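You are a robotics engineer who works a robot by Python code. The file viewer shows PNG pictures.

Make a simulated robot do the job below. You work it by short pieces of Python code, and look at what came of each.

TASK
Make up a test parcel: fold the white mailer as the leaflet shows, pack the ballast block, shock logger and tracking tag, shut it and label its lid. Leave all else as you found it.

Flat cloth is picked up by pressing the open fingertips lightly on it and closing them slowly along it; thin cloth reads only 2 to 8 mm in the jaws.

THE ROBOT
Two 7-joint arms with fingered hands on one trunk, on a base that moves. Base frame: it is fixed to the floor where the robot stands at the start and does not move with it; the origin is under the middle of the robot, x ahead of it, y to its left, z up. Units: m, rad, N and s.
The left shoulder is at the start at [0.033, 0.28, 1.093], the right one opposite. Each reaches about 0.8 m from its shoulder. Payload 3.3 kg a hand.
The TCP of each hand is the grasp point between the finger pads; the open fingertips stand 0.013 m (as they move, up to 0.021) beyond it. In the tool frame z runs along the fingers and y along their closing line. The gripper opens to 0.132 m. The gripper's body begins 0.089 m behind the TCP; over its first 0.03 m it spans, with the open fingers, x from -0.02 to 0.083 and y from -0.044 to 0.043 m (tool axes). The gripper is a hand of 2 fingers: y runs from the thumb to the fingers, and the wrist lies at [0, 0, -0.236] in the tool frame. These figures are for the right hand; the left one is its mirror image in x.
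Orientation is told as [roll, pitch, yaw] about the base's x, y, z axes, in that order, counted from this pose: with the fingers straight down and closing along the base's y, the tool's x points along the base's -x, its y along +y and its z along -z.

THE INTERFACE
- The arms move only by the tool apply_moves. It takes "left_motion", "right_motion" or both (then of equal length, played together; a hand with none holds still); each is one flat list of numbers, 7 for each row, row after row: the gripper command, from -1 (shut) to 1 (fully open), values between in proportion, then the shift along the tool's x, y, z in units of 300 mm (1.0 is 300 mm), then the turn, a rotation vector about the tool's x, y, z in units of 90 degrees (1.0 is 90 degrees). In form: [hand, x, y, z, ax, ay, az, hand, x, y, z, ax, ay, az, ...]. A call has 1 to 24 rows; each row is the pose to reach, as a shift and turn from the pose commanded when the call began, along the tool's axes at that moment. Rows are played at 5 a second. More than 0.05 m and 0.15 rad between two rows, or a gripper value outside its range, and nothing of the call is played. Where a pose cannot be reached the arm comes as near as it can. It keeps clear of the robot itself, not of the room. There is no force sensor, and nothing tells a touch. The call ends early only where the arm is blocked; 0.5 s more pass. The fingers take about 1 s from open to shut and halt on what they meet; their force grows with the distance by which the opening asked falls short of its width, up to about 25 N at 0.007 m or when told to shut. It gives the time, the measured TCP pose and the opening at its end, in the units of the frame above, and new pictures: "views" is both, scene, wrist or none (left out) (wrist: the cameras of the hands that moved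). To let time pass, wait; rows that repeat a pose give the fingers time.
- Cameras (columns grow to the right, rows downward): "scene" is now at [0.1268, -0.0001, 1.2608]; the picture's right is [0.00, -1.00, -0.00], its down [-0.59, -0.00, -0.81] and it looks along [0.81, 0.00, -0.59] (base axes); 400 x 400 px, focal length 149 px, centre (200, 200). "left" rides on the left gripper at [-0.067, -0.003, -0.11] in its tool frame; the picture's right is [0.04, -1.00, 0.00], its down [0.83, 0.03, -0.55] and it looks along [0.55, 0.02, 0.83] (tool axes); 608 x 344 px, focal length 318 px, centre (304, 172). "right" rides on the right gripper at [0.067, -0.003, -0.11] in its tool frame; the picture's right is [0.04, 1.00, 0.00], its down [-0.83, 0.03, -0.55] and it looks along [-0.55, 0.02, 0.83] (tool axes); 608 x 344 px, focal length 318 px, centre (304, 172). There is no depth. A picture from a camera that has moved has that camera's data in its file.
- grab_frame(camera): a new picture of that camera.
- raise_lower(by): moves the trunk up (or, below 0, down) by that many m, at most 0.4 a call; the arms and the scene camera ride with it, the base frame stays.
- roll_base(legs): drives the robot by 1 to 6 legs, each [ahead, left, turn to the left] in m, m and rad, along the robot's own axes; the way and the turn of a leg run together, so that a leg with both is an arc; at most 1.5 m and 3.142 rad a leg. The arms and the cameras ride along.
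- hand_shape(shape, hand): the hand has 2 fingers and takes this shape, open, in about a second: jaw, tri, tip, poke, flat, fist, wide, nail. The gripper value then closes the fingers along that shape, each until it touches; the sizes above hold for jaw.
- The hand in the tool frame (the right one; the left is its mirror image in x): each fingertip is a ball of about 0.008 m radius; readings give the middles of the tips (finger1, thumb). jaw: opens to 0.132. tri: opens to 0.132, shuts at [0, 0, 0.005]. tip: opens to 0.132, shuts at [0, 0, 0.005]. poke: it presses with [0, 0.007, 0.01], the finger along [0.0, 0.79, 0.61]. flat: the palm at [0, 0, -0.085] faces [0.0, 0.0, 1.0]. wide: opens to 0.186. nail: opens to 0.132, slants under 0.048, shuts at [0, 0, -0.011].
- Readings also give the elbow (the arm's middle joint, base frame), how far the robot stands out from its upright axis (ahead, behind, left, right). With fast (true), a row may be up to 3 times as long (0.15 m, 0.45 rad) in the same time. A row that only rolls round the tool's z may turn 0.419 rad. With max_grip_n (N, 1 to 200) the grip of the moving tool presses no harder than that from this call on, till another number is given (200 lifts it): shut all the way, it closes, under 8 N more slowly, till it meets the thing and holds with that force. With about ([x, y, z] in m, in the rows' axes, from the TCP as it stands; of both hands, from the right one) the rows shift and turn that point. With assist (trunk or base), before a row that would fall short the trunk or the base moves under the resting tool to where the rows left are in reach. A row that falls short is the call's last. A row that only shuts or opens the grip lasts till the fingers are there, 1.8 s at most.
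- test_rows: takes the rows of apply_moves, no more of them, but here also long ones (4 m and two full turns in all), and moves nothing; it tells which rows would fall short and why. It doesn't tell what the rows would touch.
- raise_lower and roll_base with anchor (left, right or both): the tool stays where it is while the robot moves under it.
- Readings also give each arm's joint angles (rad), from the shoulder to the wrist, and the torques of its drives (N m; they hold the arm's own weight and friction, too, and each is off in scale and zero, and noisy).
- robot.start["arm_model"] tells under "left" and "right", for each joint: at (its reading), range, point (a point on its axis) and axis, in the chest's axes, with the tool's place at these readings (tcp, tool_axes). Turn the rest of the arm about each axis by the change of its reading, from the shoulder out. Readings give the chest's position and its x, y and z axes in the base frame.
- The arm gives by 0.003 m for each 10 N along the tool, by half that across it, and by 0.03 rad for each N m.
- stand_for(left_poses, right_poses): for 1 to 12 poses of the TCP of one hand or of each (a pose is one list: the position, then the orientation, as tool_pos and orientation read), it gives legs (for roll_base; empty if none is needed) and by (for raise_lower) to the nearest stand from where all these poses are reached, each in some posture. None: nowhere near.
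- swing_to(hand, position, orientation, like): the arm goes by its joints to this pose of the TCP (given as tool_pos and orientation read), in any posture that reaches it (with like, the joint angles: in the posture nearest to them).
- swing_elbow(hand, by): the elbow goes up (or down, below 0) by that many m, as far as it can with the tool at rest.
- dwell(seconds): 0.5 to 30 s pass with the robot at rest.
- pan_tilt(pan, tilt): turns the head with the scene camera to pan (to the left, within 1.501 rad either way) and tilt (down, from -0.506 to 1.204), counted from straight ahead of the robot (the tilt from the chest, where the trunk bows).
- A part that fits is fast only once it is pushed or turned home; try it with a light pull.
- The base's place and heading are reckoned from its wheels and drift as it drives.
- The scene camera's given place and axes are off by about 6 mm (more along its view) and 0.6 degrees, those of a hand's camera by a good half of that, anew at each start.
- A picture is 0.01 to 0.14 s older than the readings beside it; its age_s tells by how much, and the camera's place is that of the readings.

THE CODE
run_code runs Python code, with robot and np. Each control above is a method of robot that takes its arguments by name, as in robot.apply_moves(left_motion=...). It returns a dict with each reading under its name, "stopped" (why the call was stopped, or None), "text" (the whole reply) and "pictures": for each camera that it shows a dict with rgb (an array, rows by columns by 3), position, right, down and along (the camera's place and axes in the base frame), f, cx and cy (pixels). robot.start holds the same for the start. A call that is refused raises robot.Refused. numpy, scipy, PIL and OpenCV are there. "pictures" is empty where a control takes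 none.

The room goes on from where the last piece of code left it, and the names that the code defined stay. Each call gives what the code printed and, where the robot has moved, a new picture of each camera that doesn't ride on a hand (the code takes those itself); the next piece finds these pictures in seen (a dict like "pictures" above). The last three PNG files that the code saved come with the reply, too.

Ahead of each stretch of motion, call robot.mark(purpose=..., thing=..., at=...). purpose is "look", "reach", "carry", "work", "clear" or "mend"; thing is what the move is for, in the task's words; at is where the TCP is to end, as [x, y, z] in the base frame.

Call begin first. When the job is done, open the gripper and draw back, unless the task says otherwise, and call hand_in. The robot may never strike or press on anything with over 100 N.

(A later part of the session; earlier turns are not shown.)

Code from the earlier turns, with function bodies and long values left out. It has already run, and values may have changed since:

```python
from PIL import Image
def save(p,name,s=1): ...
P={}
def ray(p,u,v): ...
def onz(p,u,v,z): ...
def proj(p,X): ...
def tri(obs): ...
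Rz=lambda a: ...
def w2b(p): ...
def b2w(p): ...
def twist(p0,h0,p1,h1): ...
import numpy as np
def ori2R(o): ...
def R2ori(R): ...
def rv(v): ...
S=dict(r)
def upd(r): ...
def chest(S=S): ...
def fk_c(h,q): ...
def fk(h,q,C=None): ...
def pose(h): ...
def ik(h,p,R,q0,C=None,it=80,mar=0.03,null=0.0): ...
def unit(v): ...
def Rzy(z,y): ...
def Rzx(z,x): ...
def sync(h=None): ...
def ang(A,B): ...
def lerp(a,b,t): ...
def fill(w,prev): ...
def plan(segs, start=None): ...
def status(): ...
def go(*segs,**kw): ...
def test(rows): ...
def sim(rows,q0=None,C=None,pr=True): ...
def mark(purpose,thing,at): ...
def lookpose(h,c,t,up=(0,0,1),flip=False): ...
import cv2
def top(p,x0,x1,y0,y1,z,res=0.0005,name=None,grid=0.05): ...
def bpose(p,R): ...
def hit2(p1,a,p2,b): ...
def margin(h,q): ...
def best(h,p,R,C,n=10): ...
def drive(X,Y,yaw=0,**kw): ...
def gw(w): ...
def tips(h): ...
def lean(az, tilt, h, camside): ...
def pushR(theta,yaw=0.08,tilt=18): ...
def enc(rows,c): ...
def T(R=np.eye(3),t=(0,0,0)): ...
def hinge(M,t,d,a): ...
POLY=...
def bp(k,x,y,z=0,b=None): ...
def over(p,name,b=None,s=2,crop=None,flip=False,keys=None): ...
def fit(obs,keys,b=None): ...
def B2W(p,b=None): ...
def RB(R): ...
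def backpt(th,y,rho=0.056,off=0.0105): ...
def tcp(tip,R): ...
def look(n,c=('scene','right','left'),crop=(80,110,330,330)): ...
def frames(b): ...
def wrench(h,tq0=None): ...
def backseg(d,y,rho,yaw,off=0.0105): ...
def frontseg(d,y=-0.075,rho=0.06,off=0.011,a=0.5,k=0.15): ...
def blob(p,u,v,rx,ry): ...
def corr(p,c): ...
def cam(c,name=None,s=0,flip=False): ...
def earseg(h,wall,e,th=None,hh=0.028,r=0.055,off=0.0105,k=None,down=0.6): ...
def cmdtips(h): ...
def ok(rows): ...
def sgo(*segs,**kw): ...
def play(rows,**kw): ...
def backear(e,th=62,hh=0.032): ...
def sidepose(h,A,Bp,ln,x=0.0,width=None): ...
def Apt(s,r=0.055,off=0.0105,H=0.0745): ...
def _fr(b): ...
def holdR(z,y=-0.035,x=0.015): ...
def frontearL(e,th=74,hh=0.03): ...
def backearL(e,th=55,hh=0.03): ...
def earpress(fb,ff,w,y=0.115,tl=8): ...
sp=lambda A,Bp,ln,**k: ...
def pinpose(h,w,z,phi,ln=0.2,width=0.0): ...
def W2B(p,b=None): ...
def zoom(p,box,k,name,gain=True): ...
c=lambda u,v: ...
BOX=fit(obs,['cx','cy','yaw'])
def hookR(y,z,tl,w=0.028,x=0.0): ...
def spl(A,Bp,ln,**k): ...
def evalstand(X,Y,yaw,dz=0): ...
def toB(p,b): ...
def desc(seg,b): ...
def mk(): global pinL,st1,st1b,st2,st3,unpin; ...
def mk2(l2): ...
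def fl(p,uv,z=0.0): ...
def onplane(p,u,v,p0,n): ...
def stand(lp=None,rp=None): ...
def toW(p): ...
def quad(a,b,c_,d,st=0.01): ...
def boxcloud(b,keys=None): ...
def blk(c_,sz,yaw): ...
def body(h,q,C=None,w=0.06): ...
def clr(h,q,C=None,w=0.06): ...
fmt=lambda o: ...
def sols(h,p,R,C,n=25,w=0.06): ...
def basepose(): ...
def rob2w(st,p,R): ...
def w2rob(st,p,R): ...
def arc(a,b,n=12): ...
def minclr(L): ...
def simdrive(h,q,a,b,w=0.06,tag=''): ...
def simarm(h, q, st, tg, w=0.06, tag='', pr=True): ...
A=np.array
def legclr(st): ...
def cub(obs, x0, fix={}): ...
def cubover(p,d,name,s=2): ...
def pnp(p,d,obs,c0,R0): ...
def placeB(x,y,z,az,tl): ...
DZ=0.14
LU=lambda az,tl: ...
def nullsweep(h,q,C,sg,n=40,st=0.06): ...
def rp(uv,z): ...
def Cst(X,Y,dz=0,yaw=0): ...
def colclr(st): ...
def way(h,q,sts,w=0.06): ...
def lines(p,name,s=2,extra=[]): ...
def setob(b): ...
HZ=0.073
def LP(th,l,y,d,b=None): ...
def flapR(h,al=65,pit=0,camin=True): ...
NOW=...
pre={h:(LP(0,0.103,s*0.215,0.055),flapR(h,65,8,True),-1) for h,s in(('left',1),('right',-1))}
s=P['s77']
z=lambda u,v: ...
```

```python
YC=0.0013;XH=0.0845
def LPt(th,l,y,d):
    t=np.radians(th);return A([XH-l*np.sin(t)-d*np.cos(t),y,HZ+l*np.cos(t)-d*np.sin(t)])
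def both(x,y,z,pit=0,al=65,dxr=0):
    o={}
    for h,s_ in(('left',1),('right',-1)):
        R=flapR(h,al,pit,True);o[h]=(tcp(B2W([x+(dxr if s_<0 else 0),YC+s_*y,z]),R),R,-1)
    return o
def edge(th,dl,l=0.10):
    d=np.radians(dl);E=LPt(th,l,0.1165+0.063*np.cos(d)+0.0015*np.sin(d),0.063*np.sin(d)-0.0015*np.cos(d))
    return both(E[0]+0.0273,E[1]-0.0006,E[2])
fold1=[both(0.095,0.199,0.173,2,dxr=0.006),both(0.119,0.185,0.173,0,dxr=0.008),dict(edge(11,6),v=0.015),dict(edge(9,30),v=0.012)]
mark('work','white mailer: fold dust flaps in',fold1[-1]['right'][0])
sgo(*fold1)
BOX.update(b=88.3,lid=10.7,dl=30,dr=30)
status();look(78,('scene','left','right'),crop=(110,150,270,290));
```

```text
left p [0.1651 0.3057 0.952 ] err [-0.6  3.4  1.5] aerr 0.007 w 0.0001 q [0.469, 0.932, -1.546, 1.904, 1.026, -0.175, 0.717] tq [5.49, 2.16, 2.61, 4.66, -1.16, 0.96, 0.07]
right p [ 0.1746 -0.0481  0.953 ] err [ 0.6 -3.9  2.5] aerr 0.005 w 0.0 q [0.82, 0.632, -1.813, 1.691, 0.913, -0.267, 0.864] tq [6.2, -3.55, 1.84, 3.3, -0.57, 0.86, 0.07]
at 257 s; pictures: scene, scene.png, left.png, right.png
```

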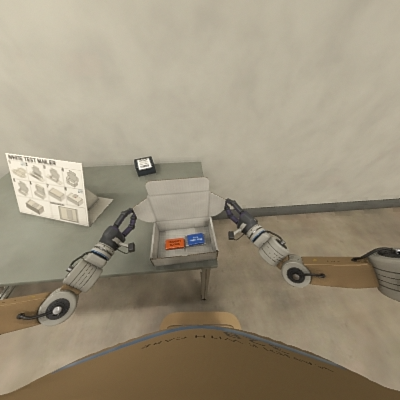

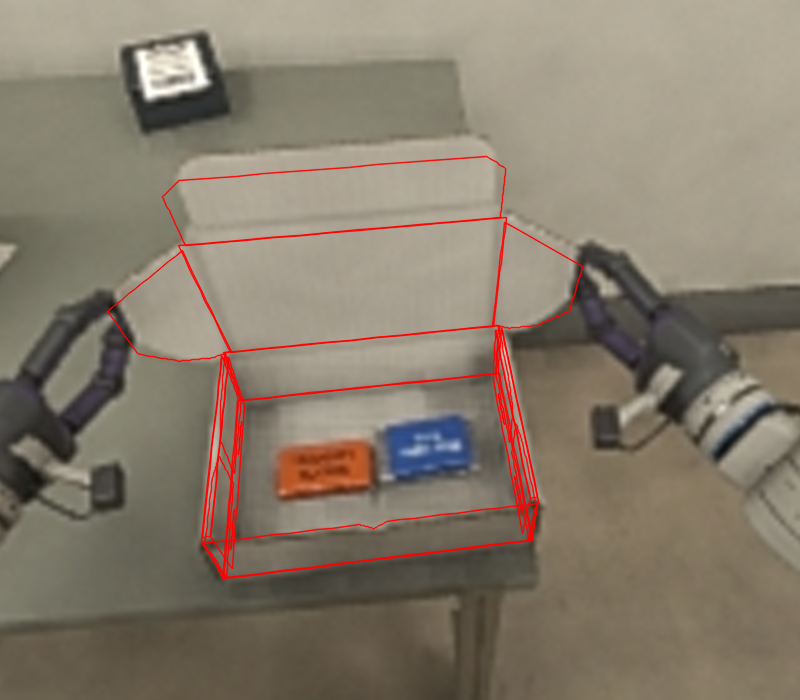

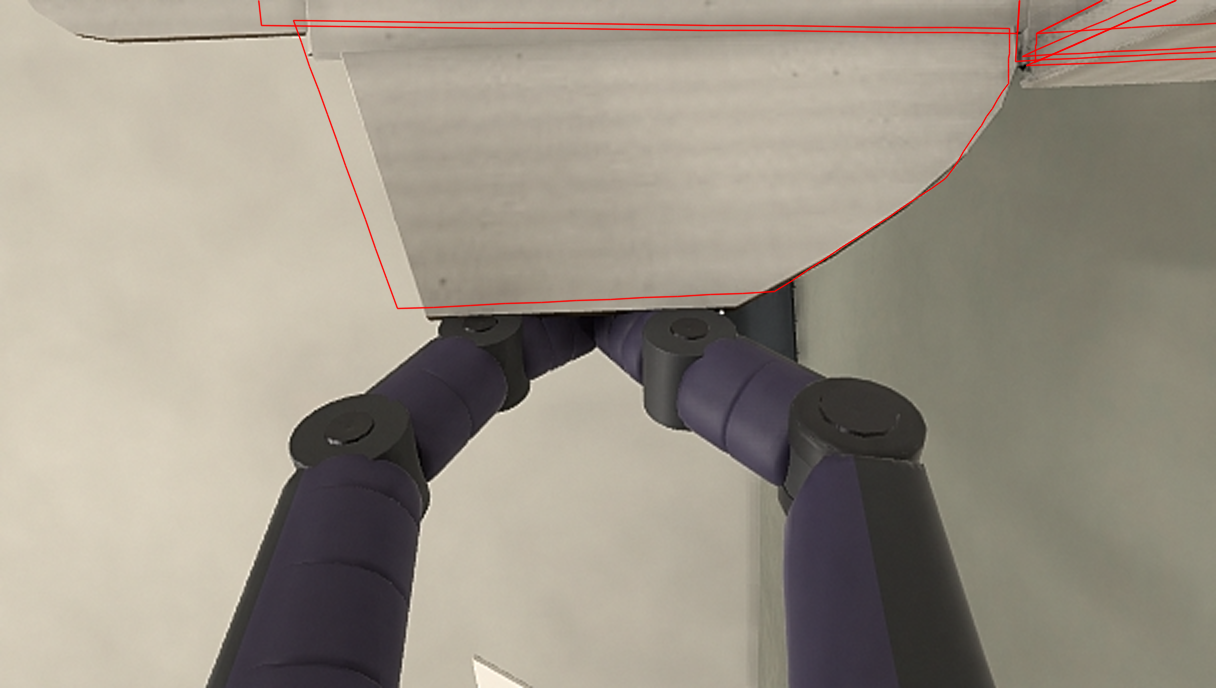

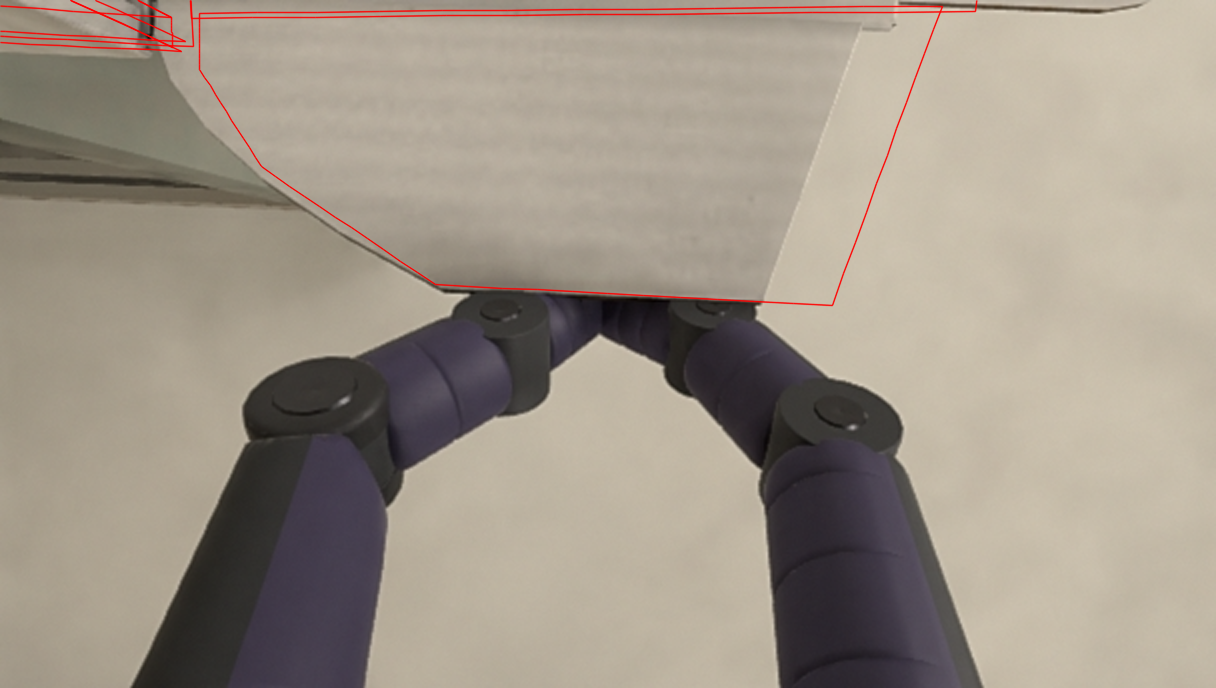

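```python
sgo(dict(edge(8,45),v=0.014),dict(edge(7,60),v=0.014),dict(both(LPt(7,0.10,0,0.036)[0],0.134,LPt(7,0.10,0,0.036)[2]),v=0.014))
BOX.update(lid=8,dl=72,dr=72)
status();look(79,('scene','left','right'),crop=(110,150,270,290));
```

```text
left p [0.1366 0.2647 0.95  ] err [-0.3  0.2 -1.4] aerr 0.005 w 0.0001 q [0.429, 0.833, -1.588, 1.984, 1.119, -0.215, 0.532] tq [5.82, 2.91, 3.77, 5.29, 0.21, 1.04, 0.04]
right p [ 0.1434 -0.0093  0.9517] err [-0.  -1.6  0.3] aerr 0.003 w 0.0 q [0.766, 0.555, -1.847, 1.772, 1.016, -0.332, 0.703] tq [7.02, -2.07, 3.54, 3.26, 0.62, 0.81, 0.05]
at 259 s; pictures: scene, scene.png, left.png, right.png
```

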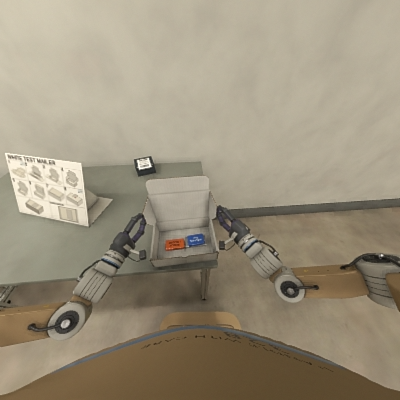

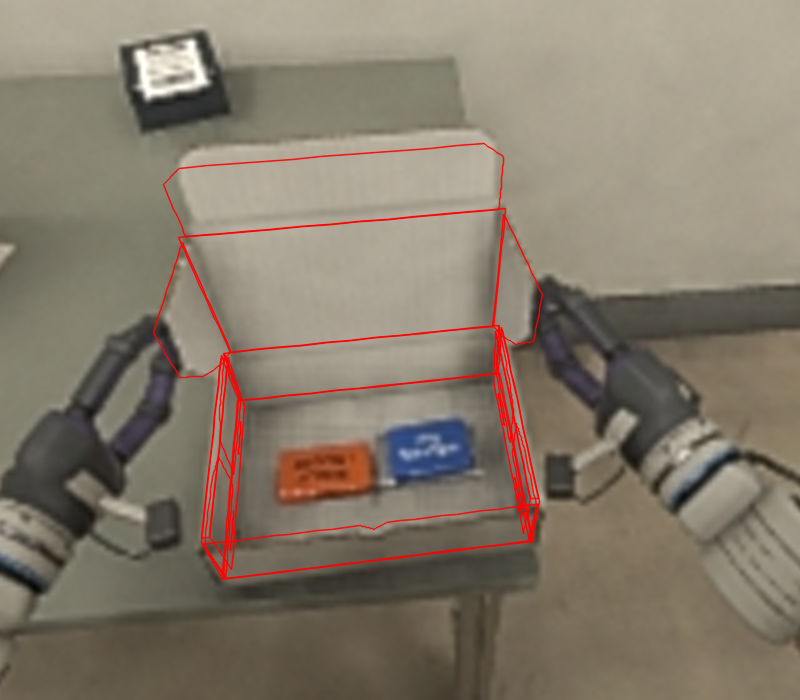

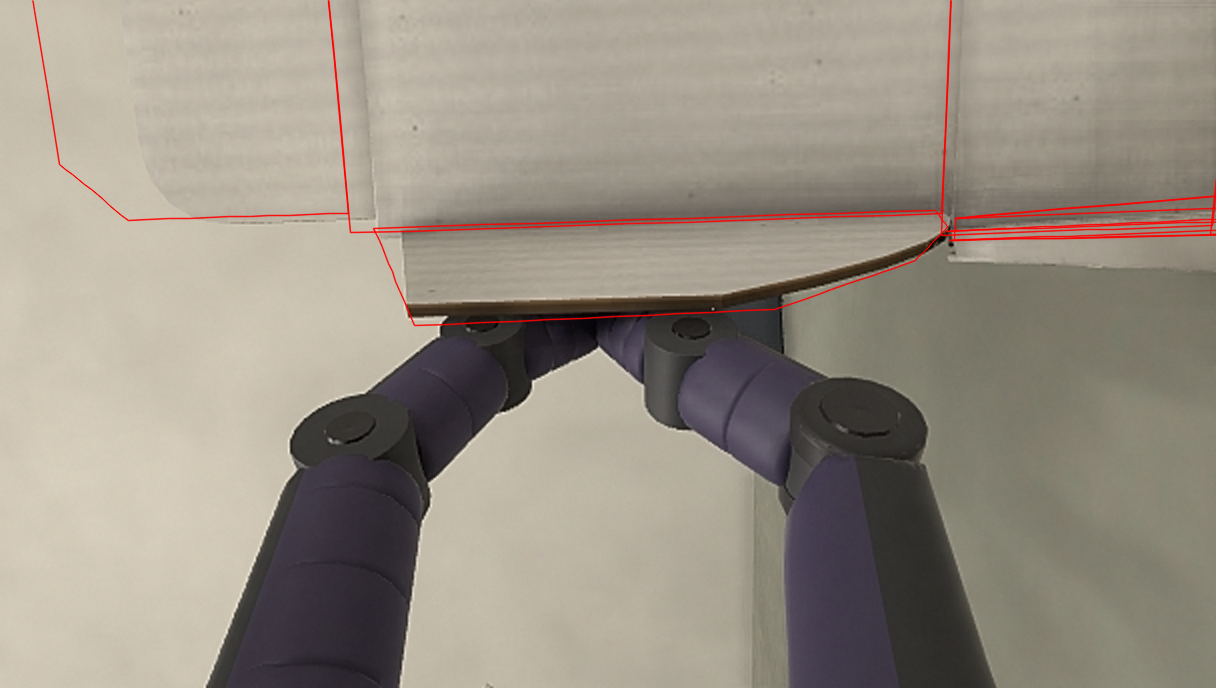

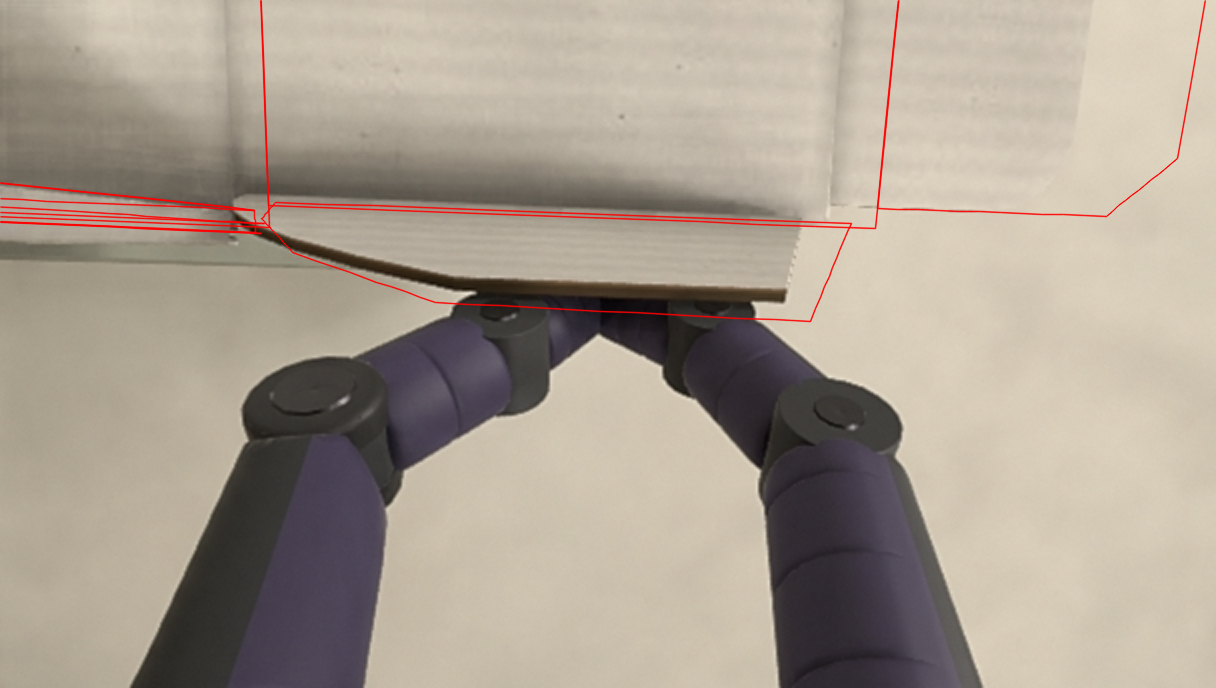

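```python
POLY['dl']=[(0.002,0),(0.008,0.016),(0.03,0.04),(0.069,0.063),(0.129,0.063),(0.155,0)];POLY['dr']=[(a,-b) for a,b in POLY['dl']]
POLY['tuck']=[(0,-0.112),(0.048,-0.112),(0.064,-0.096),(0.064,0.096),(0.048,0.112),(0,0.112)]
l=P['l79'];r=P['r79'];s=P['s79'];zoom(s,(140,170,230,272),10,'z1.png')
obs=[(l,2,'dl',0.129,0.063,(408,305)),(l,2,'dl',0.069,0.063,(725,296)),(l,2,'dl',0.155,0.0,(402,231)),(l,2,'sl',0.083,0.072,(950,245)),
     (r,2,'dr',0.129,-0.063,(785,290)),(r,2,'dr',0.069,-0.063,(460,277)),(r,2,'dr',0.155,0.0,(802,218)),(r,2,'sr',0.083,-0.072,(232,226)),
     (s,5,'base',-0.083,0.1255,(221+550,582+750)),(s,5,'base',-0.083,-0.1255,(533+550,545+750))]
b=fit(obs,['cx','cy','yaw','z','lid','dl','dr'])
print(BOX)
over(l,'left.png',b);over(r,'right.png',b)
```

```text
{'cx': 0.1033, 'cy': 0.1283, 'yaw': 0.0172, 'z': 0.7812, 'lid': -0.8439, 'dl': 76.2979, 'dr': 74.3661} res [10.6 -0.7  5.  -0.8  3.6  2.   7.4  0.2  5.9  0.3  7.8  0.6  7.6  1.1  4.6  0.1 -0.4  0.8 -0.4  0.9]
{'cx': np.float64(0.1081467718127278), 'cy': np.float64(0.12630555664915438), 'yaw': np.float64(0.02384061977397924), 'z': 0.7835, 'f': np.float64(87.71793962996934), 'b': 88.3, 'lid': 8, 'tuck': 0, 'efr': 90, 'efl': 90, 'ebr': 90, 'ebl': 90, 'dr': 72, 'dl': 72, 'sr': 90, 'pr': 90, 'ir': 90, 'sl': 90, 'pl': 90, 'il': 90, 'roll': 0, 'pitch': 0}
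at 259 s; pictures: z1.png, left.png, right.png
```

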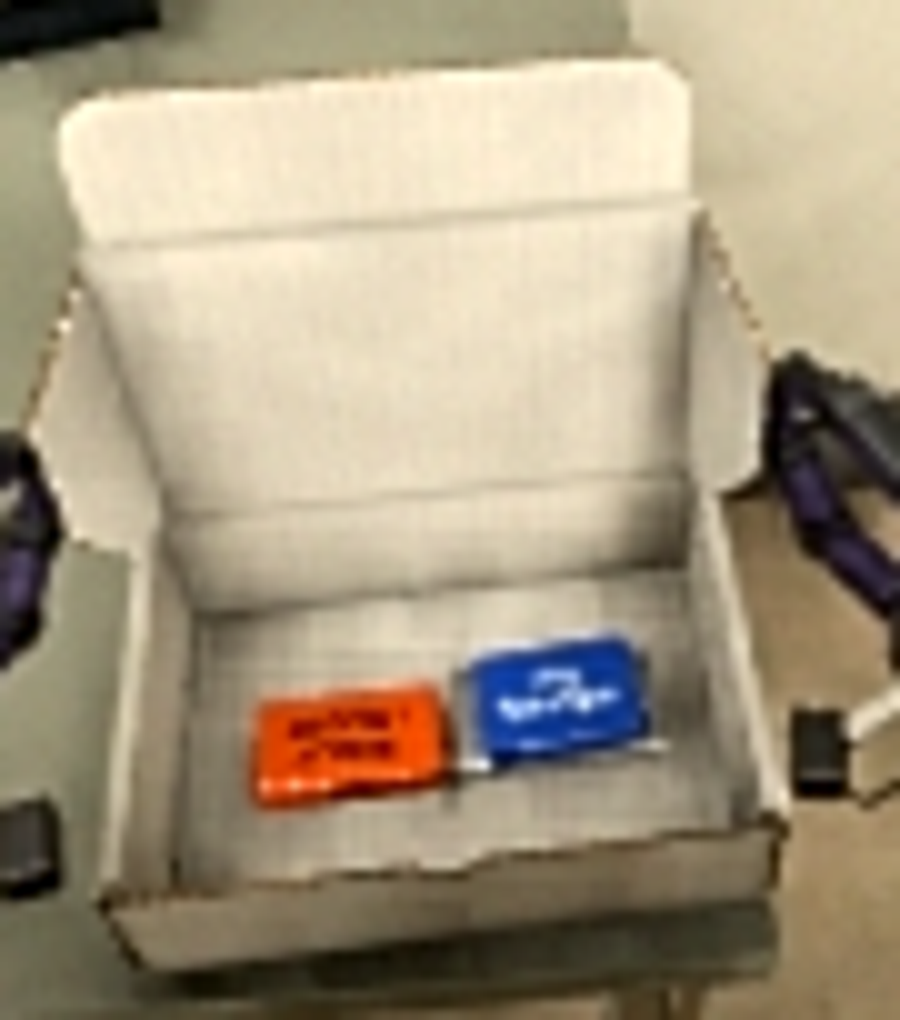

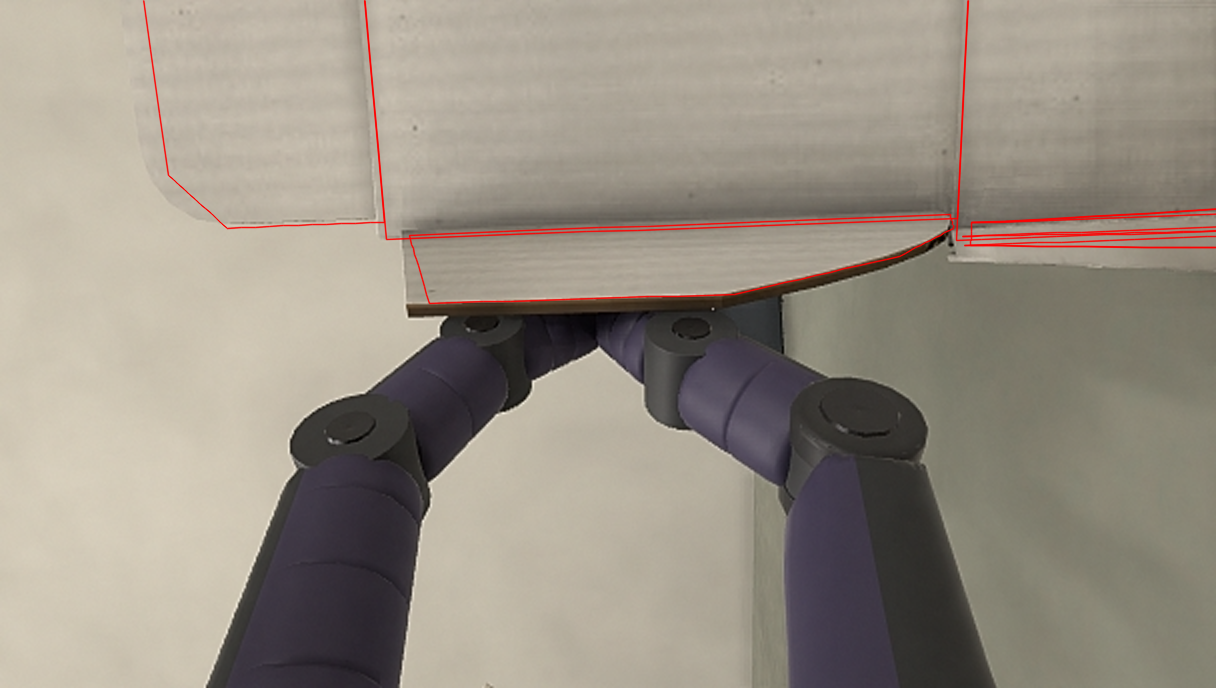

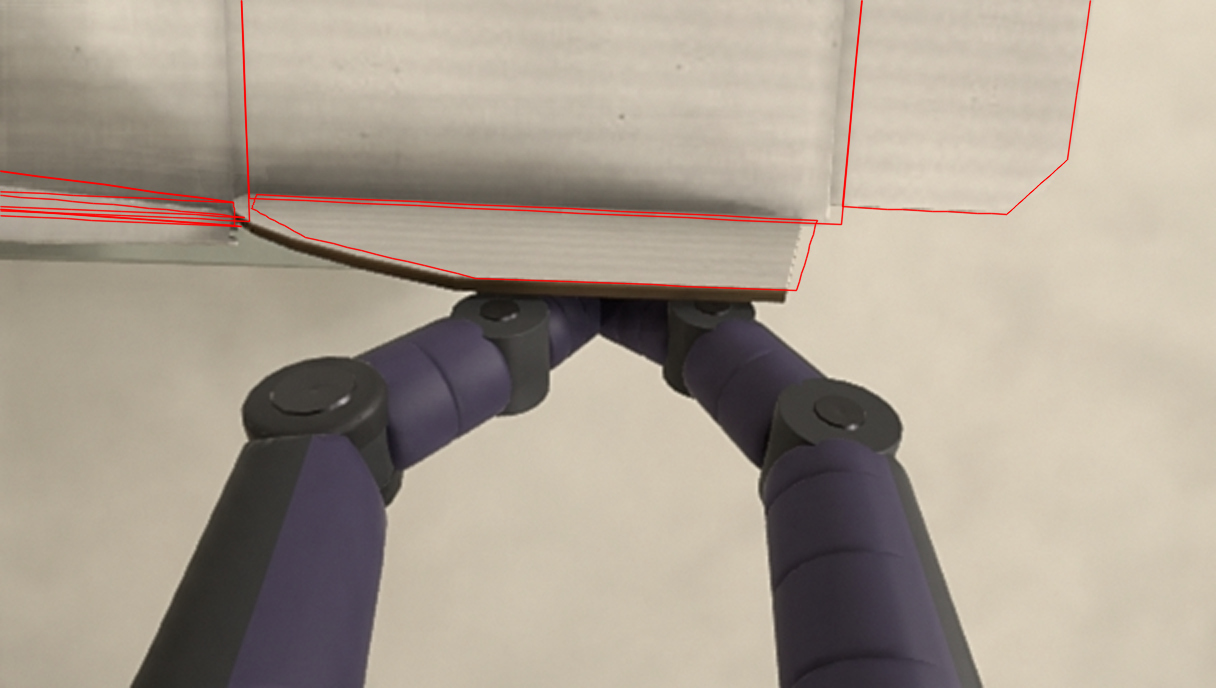

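```python
BOX.update(cx=b['cx'],cy=b['cy'],yaw=b['yaw'],lid=-0.8);YC=0.0
print([W2B(t) for t in tips('left')],[W2B(t) for t in tips('right')])
def low(th,l=0.094,d=0.045,y=0.119,pit=0):
    p=LPt(th,l,y,d);return both(p[0],p[1],p[2],pit)
mark('work','white mailer: lower lid with flaps inside',low(20)['right'][0])
sgo(dict(low(-2.5),v=0.008),dict(low(7,0.090,0.046,pit=4),v=0.01),dict(low(17,0.088,0.046,pit=9),v=0.01))
BOX.update(lid=18.7,dl=98,dr=98)
status();look(80,('scene','left','right'),crop=(110,150,270,290));
```

```text
[array([0.0406, 0.1334, 0.1717]), array([0.0399, 0.1347, 0.1609])] [array([ 0.0418, -0.1356,  0.1734]), array([ 0.0427, -0.1357,  0.1628])]
left p [0.1101 0.249  0.9265] err [-1.4 -0.5 -1.5] aerr 0.006 w 0.0001 q [0.394, 0.824, -1.599, 2.1, 1.091, -0.375, 0.428] tq [5.28, 4.0, 3.37, 4.95, -0.07, 0.66, 0.08]
right p [0.1157 0.0057 0.9278] err [-0.  -1.6 -0.2] aerr 0.004 w 0.0 q [0.749, 0.538, -1.873, 1.887, 1.011, -0.511, 0.607] tq [6.25, -1.85, 2.94, 3.2, 0.36, 0.53, 0.02]
at 261 s; pictures: scene, scene.png, left.png, right.png
```

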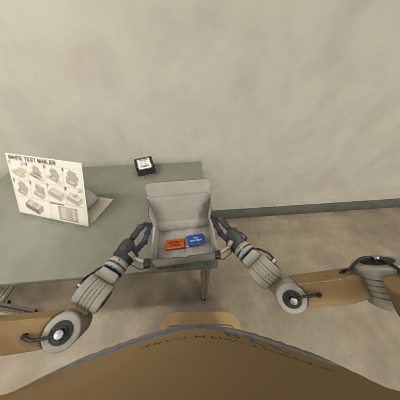

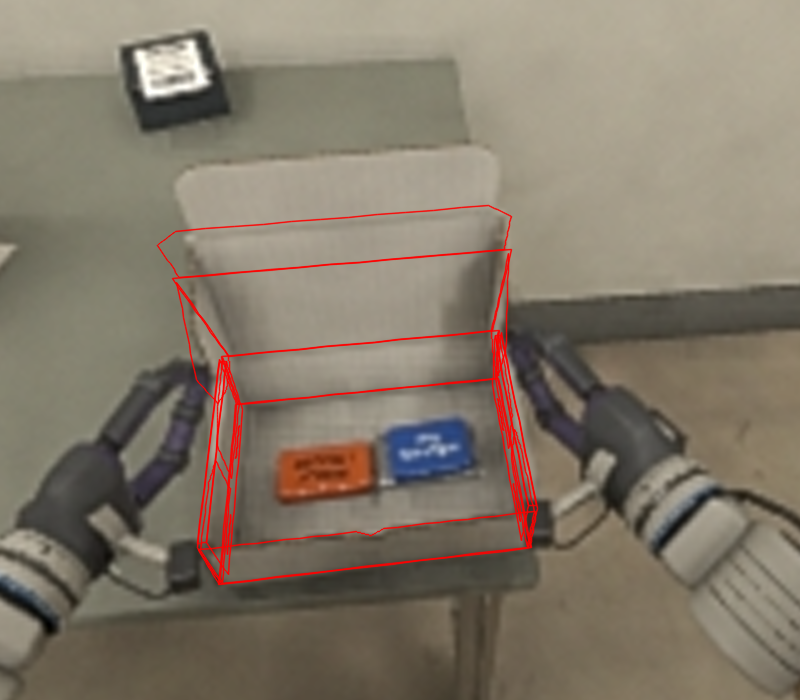

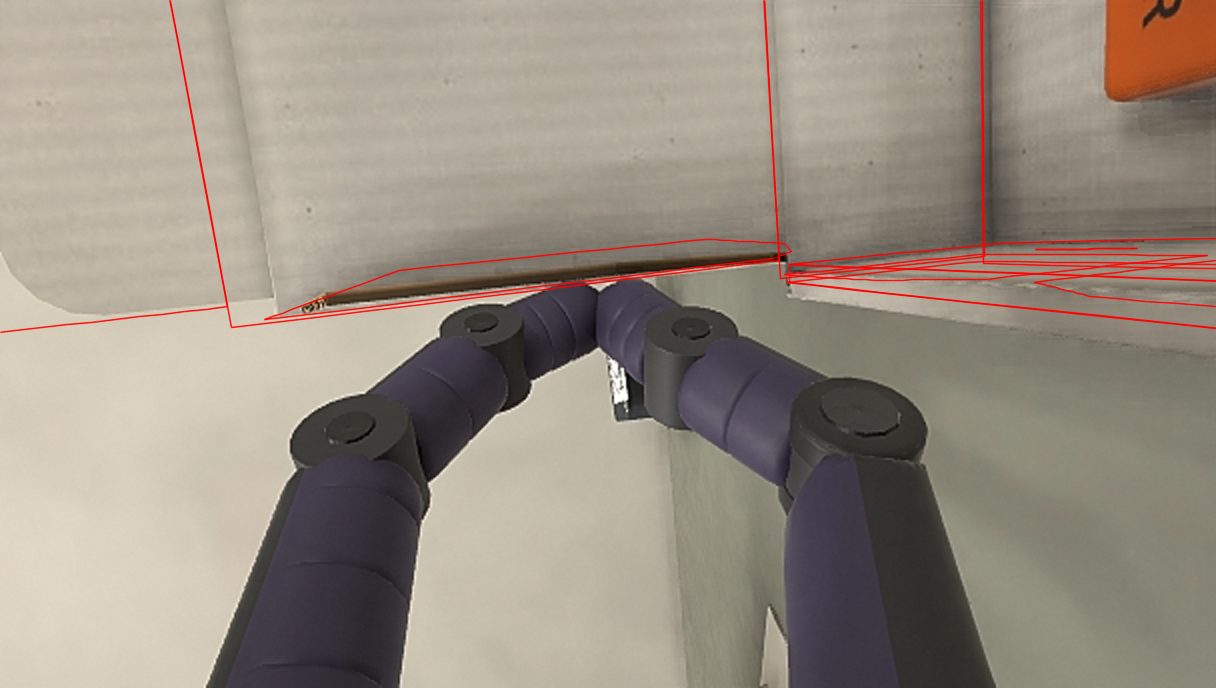

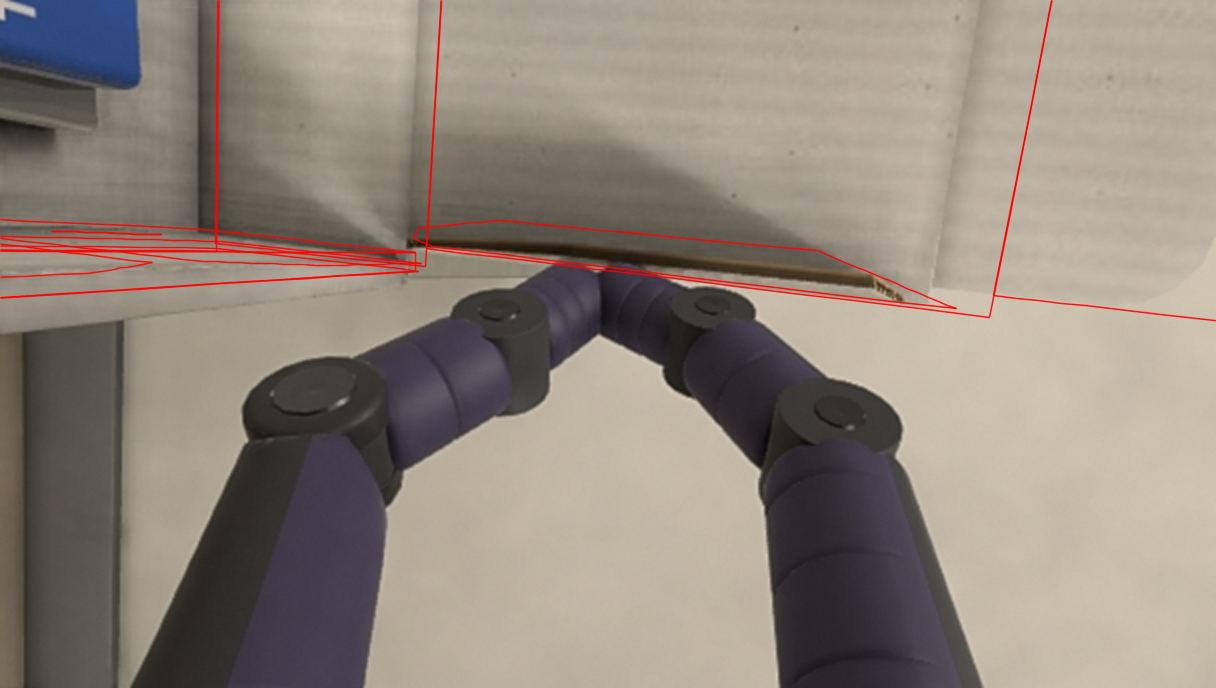

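```python
import inspect
status()
print(BOX)
print(sorted(P.keys())[-12:])
```

```text
left p [0.1101 0.249  0.9265] err [-1.4 -0.5 -1.5] aerr 0.006 w 0.0001 q [0.394, 0.824, -1.599, 2.1, 1.091, -0.375, 0.428] tq [5.28, 4.0, 3.37, 4.95, -0.07, 0.66, 0.08]
right p [0.1157 0.0057 0.9278] err [-0.  -1.6 -0.2] aerr 0.004 w 0.0 q [0.749, 0.538, -1.873, 1.887, 1.011, -0.511, 0.607] tq [6.25, -1.85, 2.94, 3.2, 0.36, 0.53, 0.02]
{'cx': np.float64(0.10329931954806448), 'cy': np.float64(0.12828224105080896), 'yaw': np.float64(0.017191945216050296), 'z': 0.7835, 'f': np.float64(87.71793962996934), 'b': 88.3, 'lid': 18.7, 'tuck': 0, 'efr': 90, 'efl': 90, 'ebr': 90, 'ebl': 90, 'dr': 98, 'dl': 98, 'sr': 90, 'pr': 90, 'ir': 90, 'sl': 90, 'pl': 90, 'il': 90, 'roll': 0, 'pitch': 0}
['s61', 's63', 's68', 's7', 's70', 's74', 's77', 's78', 's79', 's80', 's9', 'scene']
at 261 s; pictures: none, as the robot has not moved
```

```python
BOX['lid']=6.7
look(81,crop=(110,150,270,290))
print(tips('left'),tips('right'))
print(YC,XH,HZ)
```

```text
[[0.1158 0.2464 0.9307]
 [0.1135 0.2483 0.9203]] [[0.1211 0.0087 0.9339]
 [0.1185 0.0071 0.9233]]
0.0 0.0845 0.073
at 261 s; pictures: scene.png, right.png, left.png
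```

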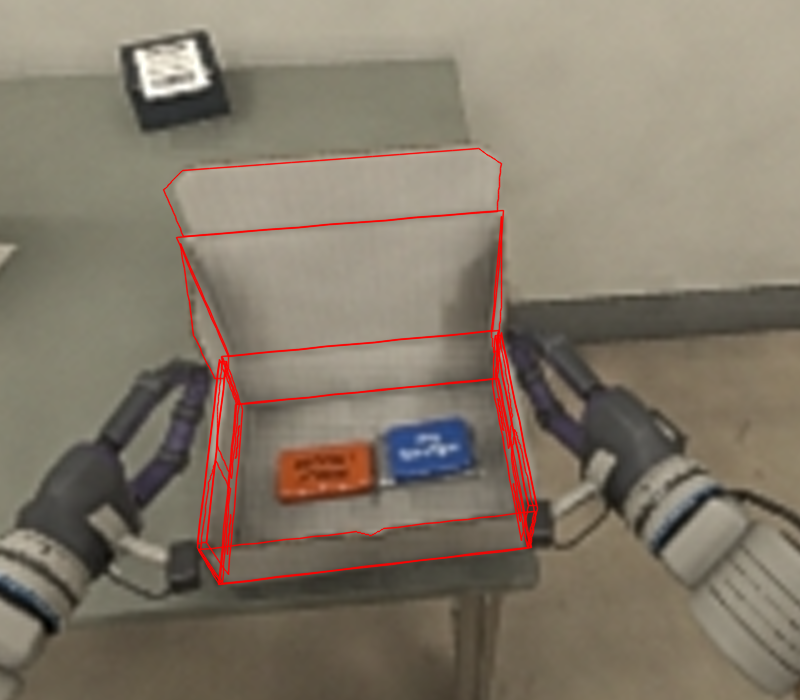

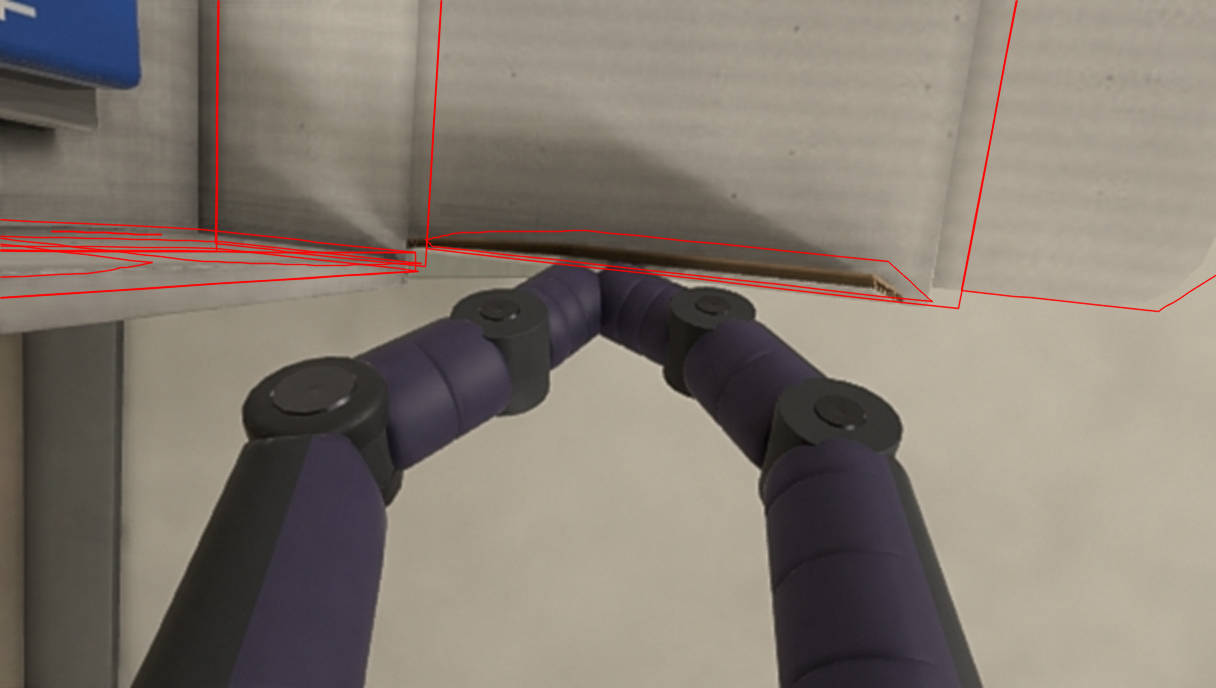

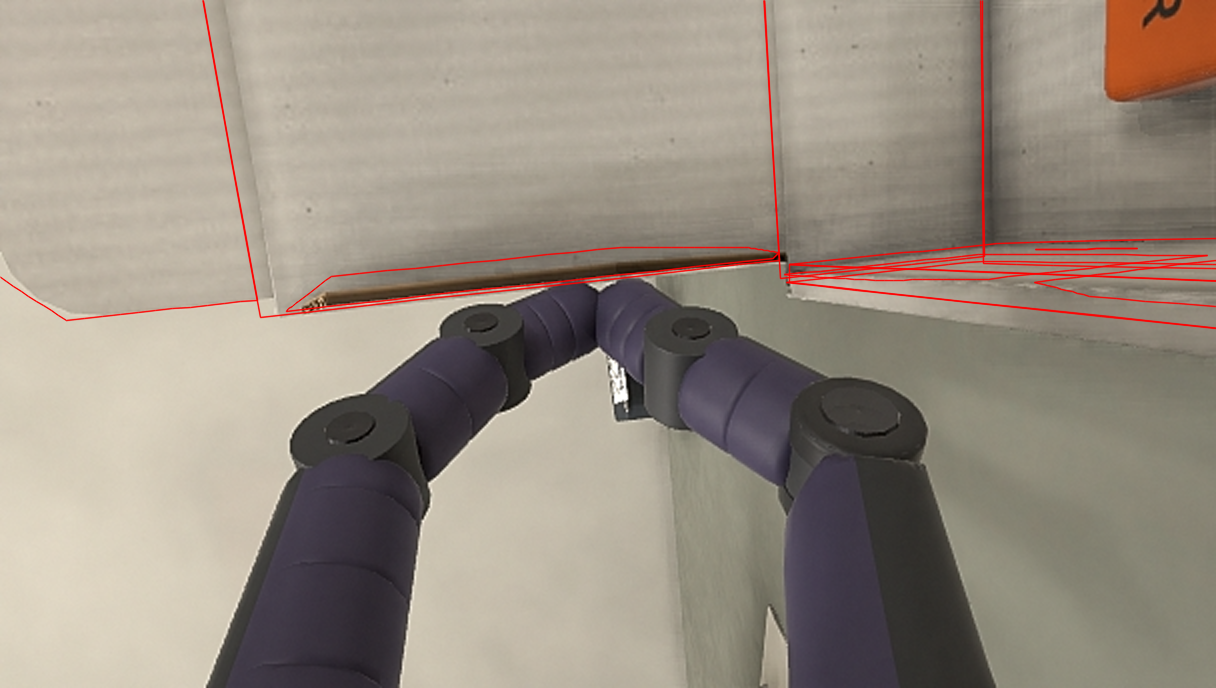

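```python
for k in ('lid','dl','dr','tuck'): print(k,POLY[k])
print([k for k in P.keys()][-40:])
ks=[k for k in P.keys() if k[0] in 'lr' and k[1:].isdigit()][-30:]
ims=[cv2.putText(cv2.resize(P[k]['rgb'],(304,172)).copy(),k,(5,20),0,0.7,(255,0,0),2) for k in ks]
while len(ims)%5: ims.append(ims[0]*0)
Image.fromarray(np.vstack([np.hstack(ims[i:i+5]) for i in range(0,len(ims),5)])).save('sheet.png')
```

```text
lid [(0, -0.117), (0.162, -0.117), (0.162, 0.117), (0, 0.117)]
dl [(0.002, 0), (0.008, 0.016), (0.03, 0.04), (0.069, 0.063), (0.129, 0.063), (0.155, 0)]
dr [(0.002, 0), (0.008, -0.016), (0.03, -0.04), (0.069, -0.063), (0.129, -0.063), (0.155, 0)]
tuck [(0, -0.112), (0.048, -0.112), (0.064, -0.096), (0.064, 0.096), (0.048, 0.112), (0, 0.112)]
['l60', 's61', 'l61', 'r62', 's63', 'l63', 'r63', 'l64', 'l65', 'r65', 'l66', 'l67', 's68', 'l68', 'l69', 's70', 'l70', 'l71', 'l72', 'l73', 's74', 'l74', 'r74', 'l75', 'l76', 's77', 'l77', 'r77', 's78', 'l78', 'r78', 's79', 'l79', 'r79', 's80', 'l80', 'r80', 's81', 'r81', 'l81']
at 261 s; pictures: sheet.png
```

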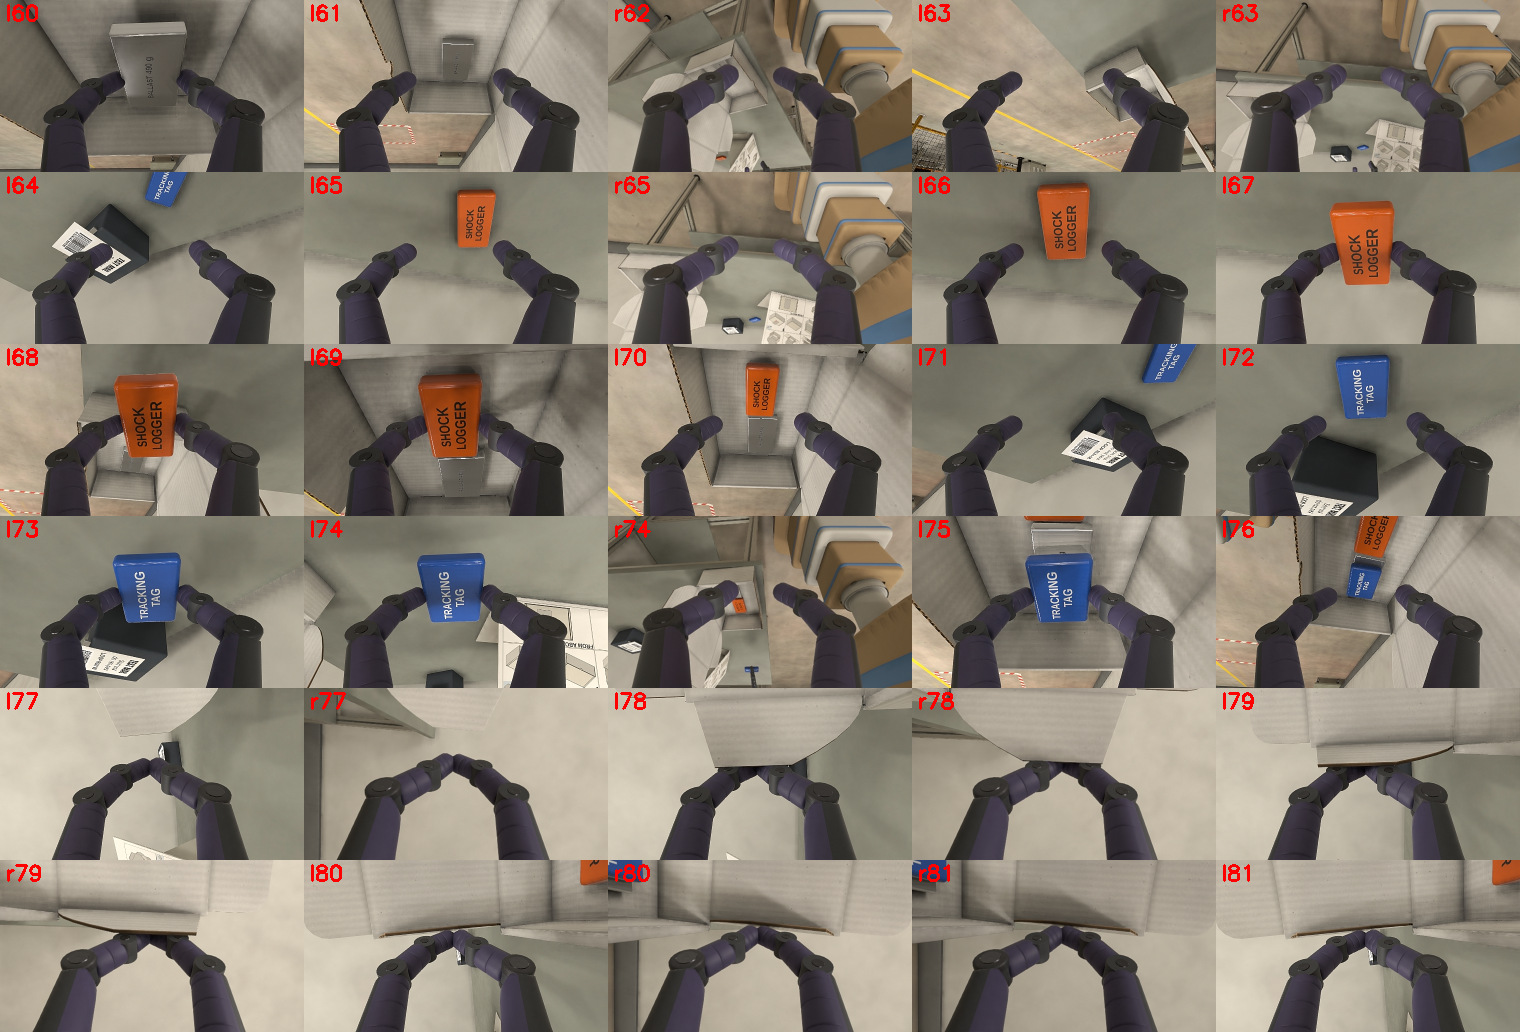

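```python
Image.fromarray(cv2.resize(P['l65']['rgb'],None,fx=2,fy=2,interpolation=cv2.INTER_CUBIC)).save('a.png')
def bp(h,u,v,x):
    s=1 if h=='right' else -1
    c=A([s*0.067,-0.003,-0.11]);r=A([0.04,s*1.0,0]);d=A([-s*0.83,0.03,-0.55]);a=A([-s*0.55,0.02,0.83])
    ray=a+r*(u/2-304)/318+d*(v/2-172)/318;t=(s*x-c[0])/ray[0];return np.round(c+t*ray,4)
for uv in ((498,311),(711,305),(314,388),(841,411)): print(bp('right',*uv,0.0105 if uv[1]<350 else 0.012))
for uv in ((575,285),(625,285)): print(bp('right',*uv,0))
b=fit([(P['r81'],2,'lid',0.162,-0.117,(930,300)),(P['l81'],2,'lid',0.162,0.117,(277,314)),(P['r81'],2,'dr',0.129,-0.063,(872,279)),(P['l81'],2,'dl',0.129,0.063,(328,298)),(P['r81'],2,'lid',0,-0.117,(407,243)),(P['l81'],2,'lid',0,0.117,(786,258))],['lid','dl','dr','cx','cy'])
```

```text
[ 0.0105 -0.02   -0.0156]
[ 0.0105  0.0177 -0.0109]
[ 0.012  -0.0417 -0.0404]
[ 0.012   0.0314 -0.0418]
[ 0.     -0.0079  0.0142]
[0.     0.0032 0.0151]
{'lid': 3.056, 'dl': 94.2156, 'dr': 93.9903, 'cx': 0.107, 'cy': 0.1288} res [ 5.7  1.6  0.2  0.3  9.1  1.4  0.6 -0.1 12.   2.2 -5.6  1.8]
at 261 s; pictures: a.png
```

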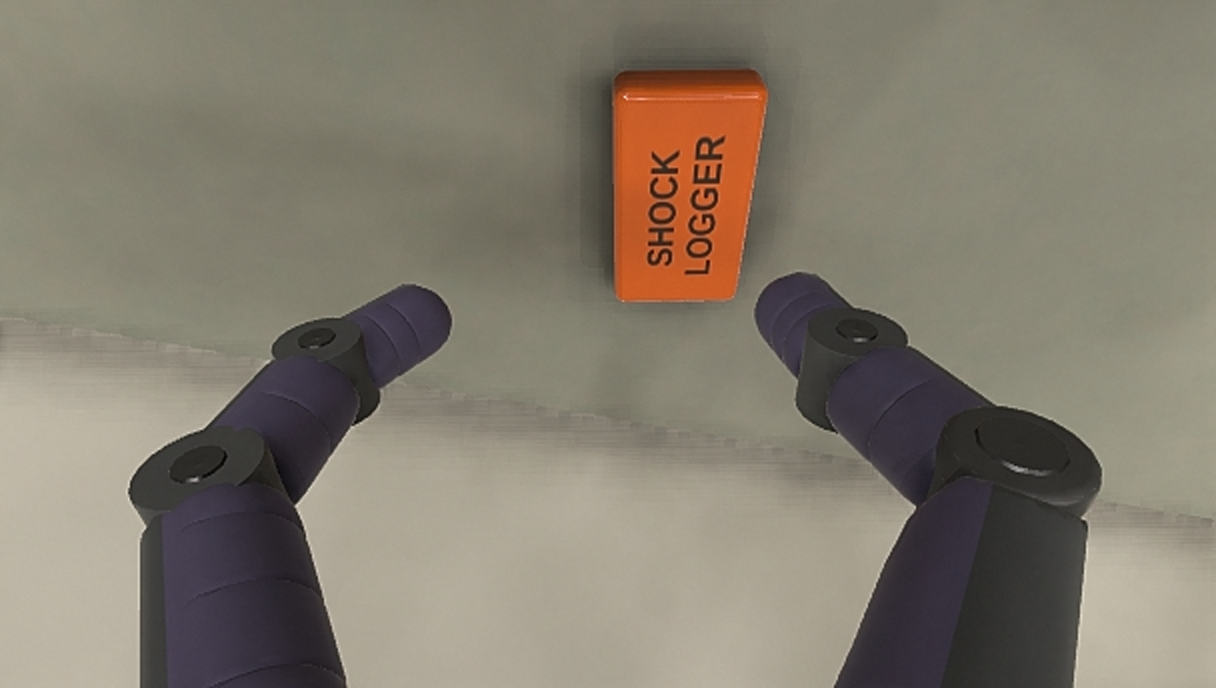

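```python
for uv,x in (((316,336),0.0105),((856,329),0.0105),((196,462),0.012),((1022,447),0.012),((415,318),0),((790,308),0)): print(bp('left',*uv,x))
am=robot.start['arm_model']['left']
print(type(am), am.keys() if hasattr(am,'keys') else am)
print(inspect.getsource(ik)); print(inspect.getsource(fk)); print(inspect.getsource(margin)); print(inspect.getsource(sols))
print(NOW,DZ)
for h in ('left','right'): print(h,[np.round(x,3) for x in fk(h,A(S[h+'_joint_angles'] if h+'_joint_angles' in S else [0]*7))[2]] if False else '')
print([k for k in S.keys()])
```

```text
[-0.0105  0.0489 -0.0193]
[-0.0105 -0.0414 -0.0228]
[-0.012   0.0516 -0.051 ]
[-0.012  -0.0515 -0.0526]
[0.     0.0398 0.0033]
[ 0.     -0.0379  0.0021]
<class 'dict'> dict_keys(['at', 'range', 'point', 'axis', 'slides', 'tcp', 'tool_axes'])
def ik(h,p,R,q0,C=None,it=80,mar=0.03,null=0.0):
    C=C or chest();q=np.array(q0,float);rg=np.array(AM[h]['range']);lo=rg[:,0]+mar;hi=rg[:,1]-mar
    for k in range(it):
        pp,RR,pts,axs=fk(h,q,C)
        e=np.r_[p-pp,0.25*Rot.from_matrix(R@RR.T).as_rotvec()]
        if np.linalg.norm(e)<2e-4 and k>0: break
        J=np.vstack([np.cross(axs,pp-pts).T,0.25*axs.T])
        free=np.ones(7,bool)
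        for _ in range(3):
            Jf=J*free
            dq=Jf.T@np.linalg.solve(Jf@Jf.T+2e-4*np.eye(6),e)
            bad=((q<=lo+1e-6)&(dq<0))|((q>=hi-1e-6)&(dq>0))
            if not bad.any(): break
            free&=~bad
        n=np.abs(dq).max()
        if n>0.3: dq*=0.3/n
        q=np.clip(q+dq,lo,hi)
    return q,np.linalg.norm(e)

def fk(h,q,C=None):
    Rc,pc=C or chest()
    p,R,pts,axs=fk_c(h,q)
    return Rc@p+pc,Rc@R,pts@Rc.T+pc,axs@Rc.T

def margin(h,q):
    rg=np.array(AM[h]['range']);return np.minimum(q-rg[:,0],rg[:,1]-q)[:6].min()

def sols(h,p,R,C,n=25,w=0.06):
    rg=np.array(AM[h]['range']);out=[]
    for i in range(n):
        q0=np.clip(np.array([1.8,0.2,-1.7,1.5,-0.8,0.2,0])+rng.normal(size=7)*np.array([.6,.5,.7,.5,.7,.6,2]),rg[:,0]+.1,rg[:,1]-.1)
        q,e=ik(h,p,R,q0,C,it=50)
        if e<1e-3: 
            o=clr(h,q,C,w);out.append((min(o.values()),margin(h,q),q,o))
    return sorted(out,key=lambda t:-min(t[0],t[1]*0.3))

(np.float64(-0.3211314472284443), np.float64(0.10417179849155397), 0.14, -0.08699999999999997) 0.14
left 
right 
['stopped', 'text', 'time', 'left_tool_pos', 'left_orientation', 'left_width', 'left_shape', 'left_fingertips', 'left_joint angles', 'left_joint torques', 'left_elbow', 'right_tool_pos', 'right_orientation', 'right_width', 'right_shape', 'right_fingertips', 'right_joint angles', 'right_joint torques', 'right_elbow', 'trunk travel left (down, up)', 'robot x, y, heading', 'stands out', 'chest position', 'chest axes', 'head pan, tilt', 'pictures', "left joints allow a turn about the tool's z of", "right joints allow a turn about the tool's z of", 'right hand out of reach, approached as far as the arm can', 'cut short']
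at 261 s; pictures: none, as the robot has not moved
```

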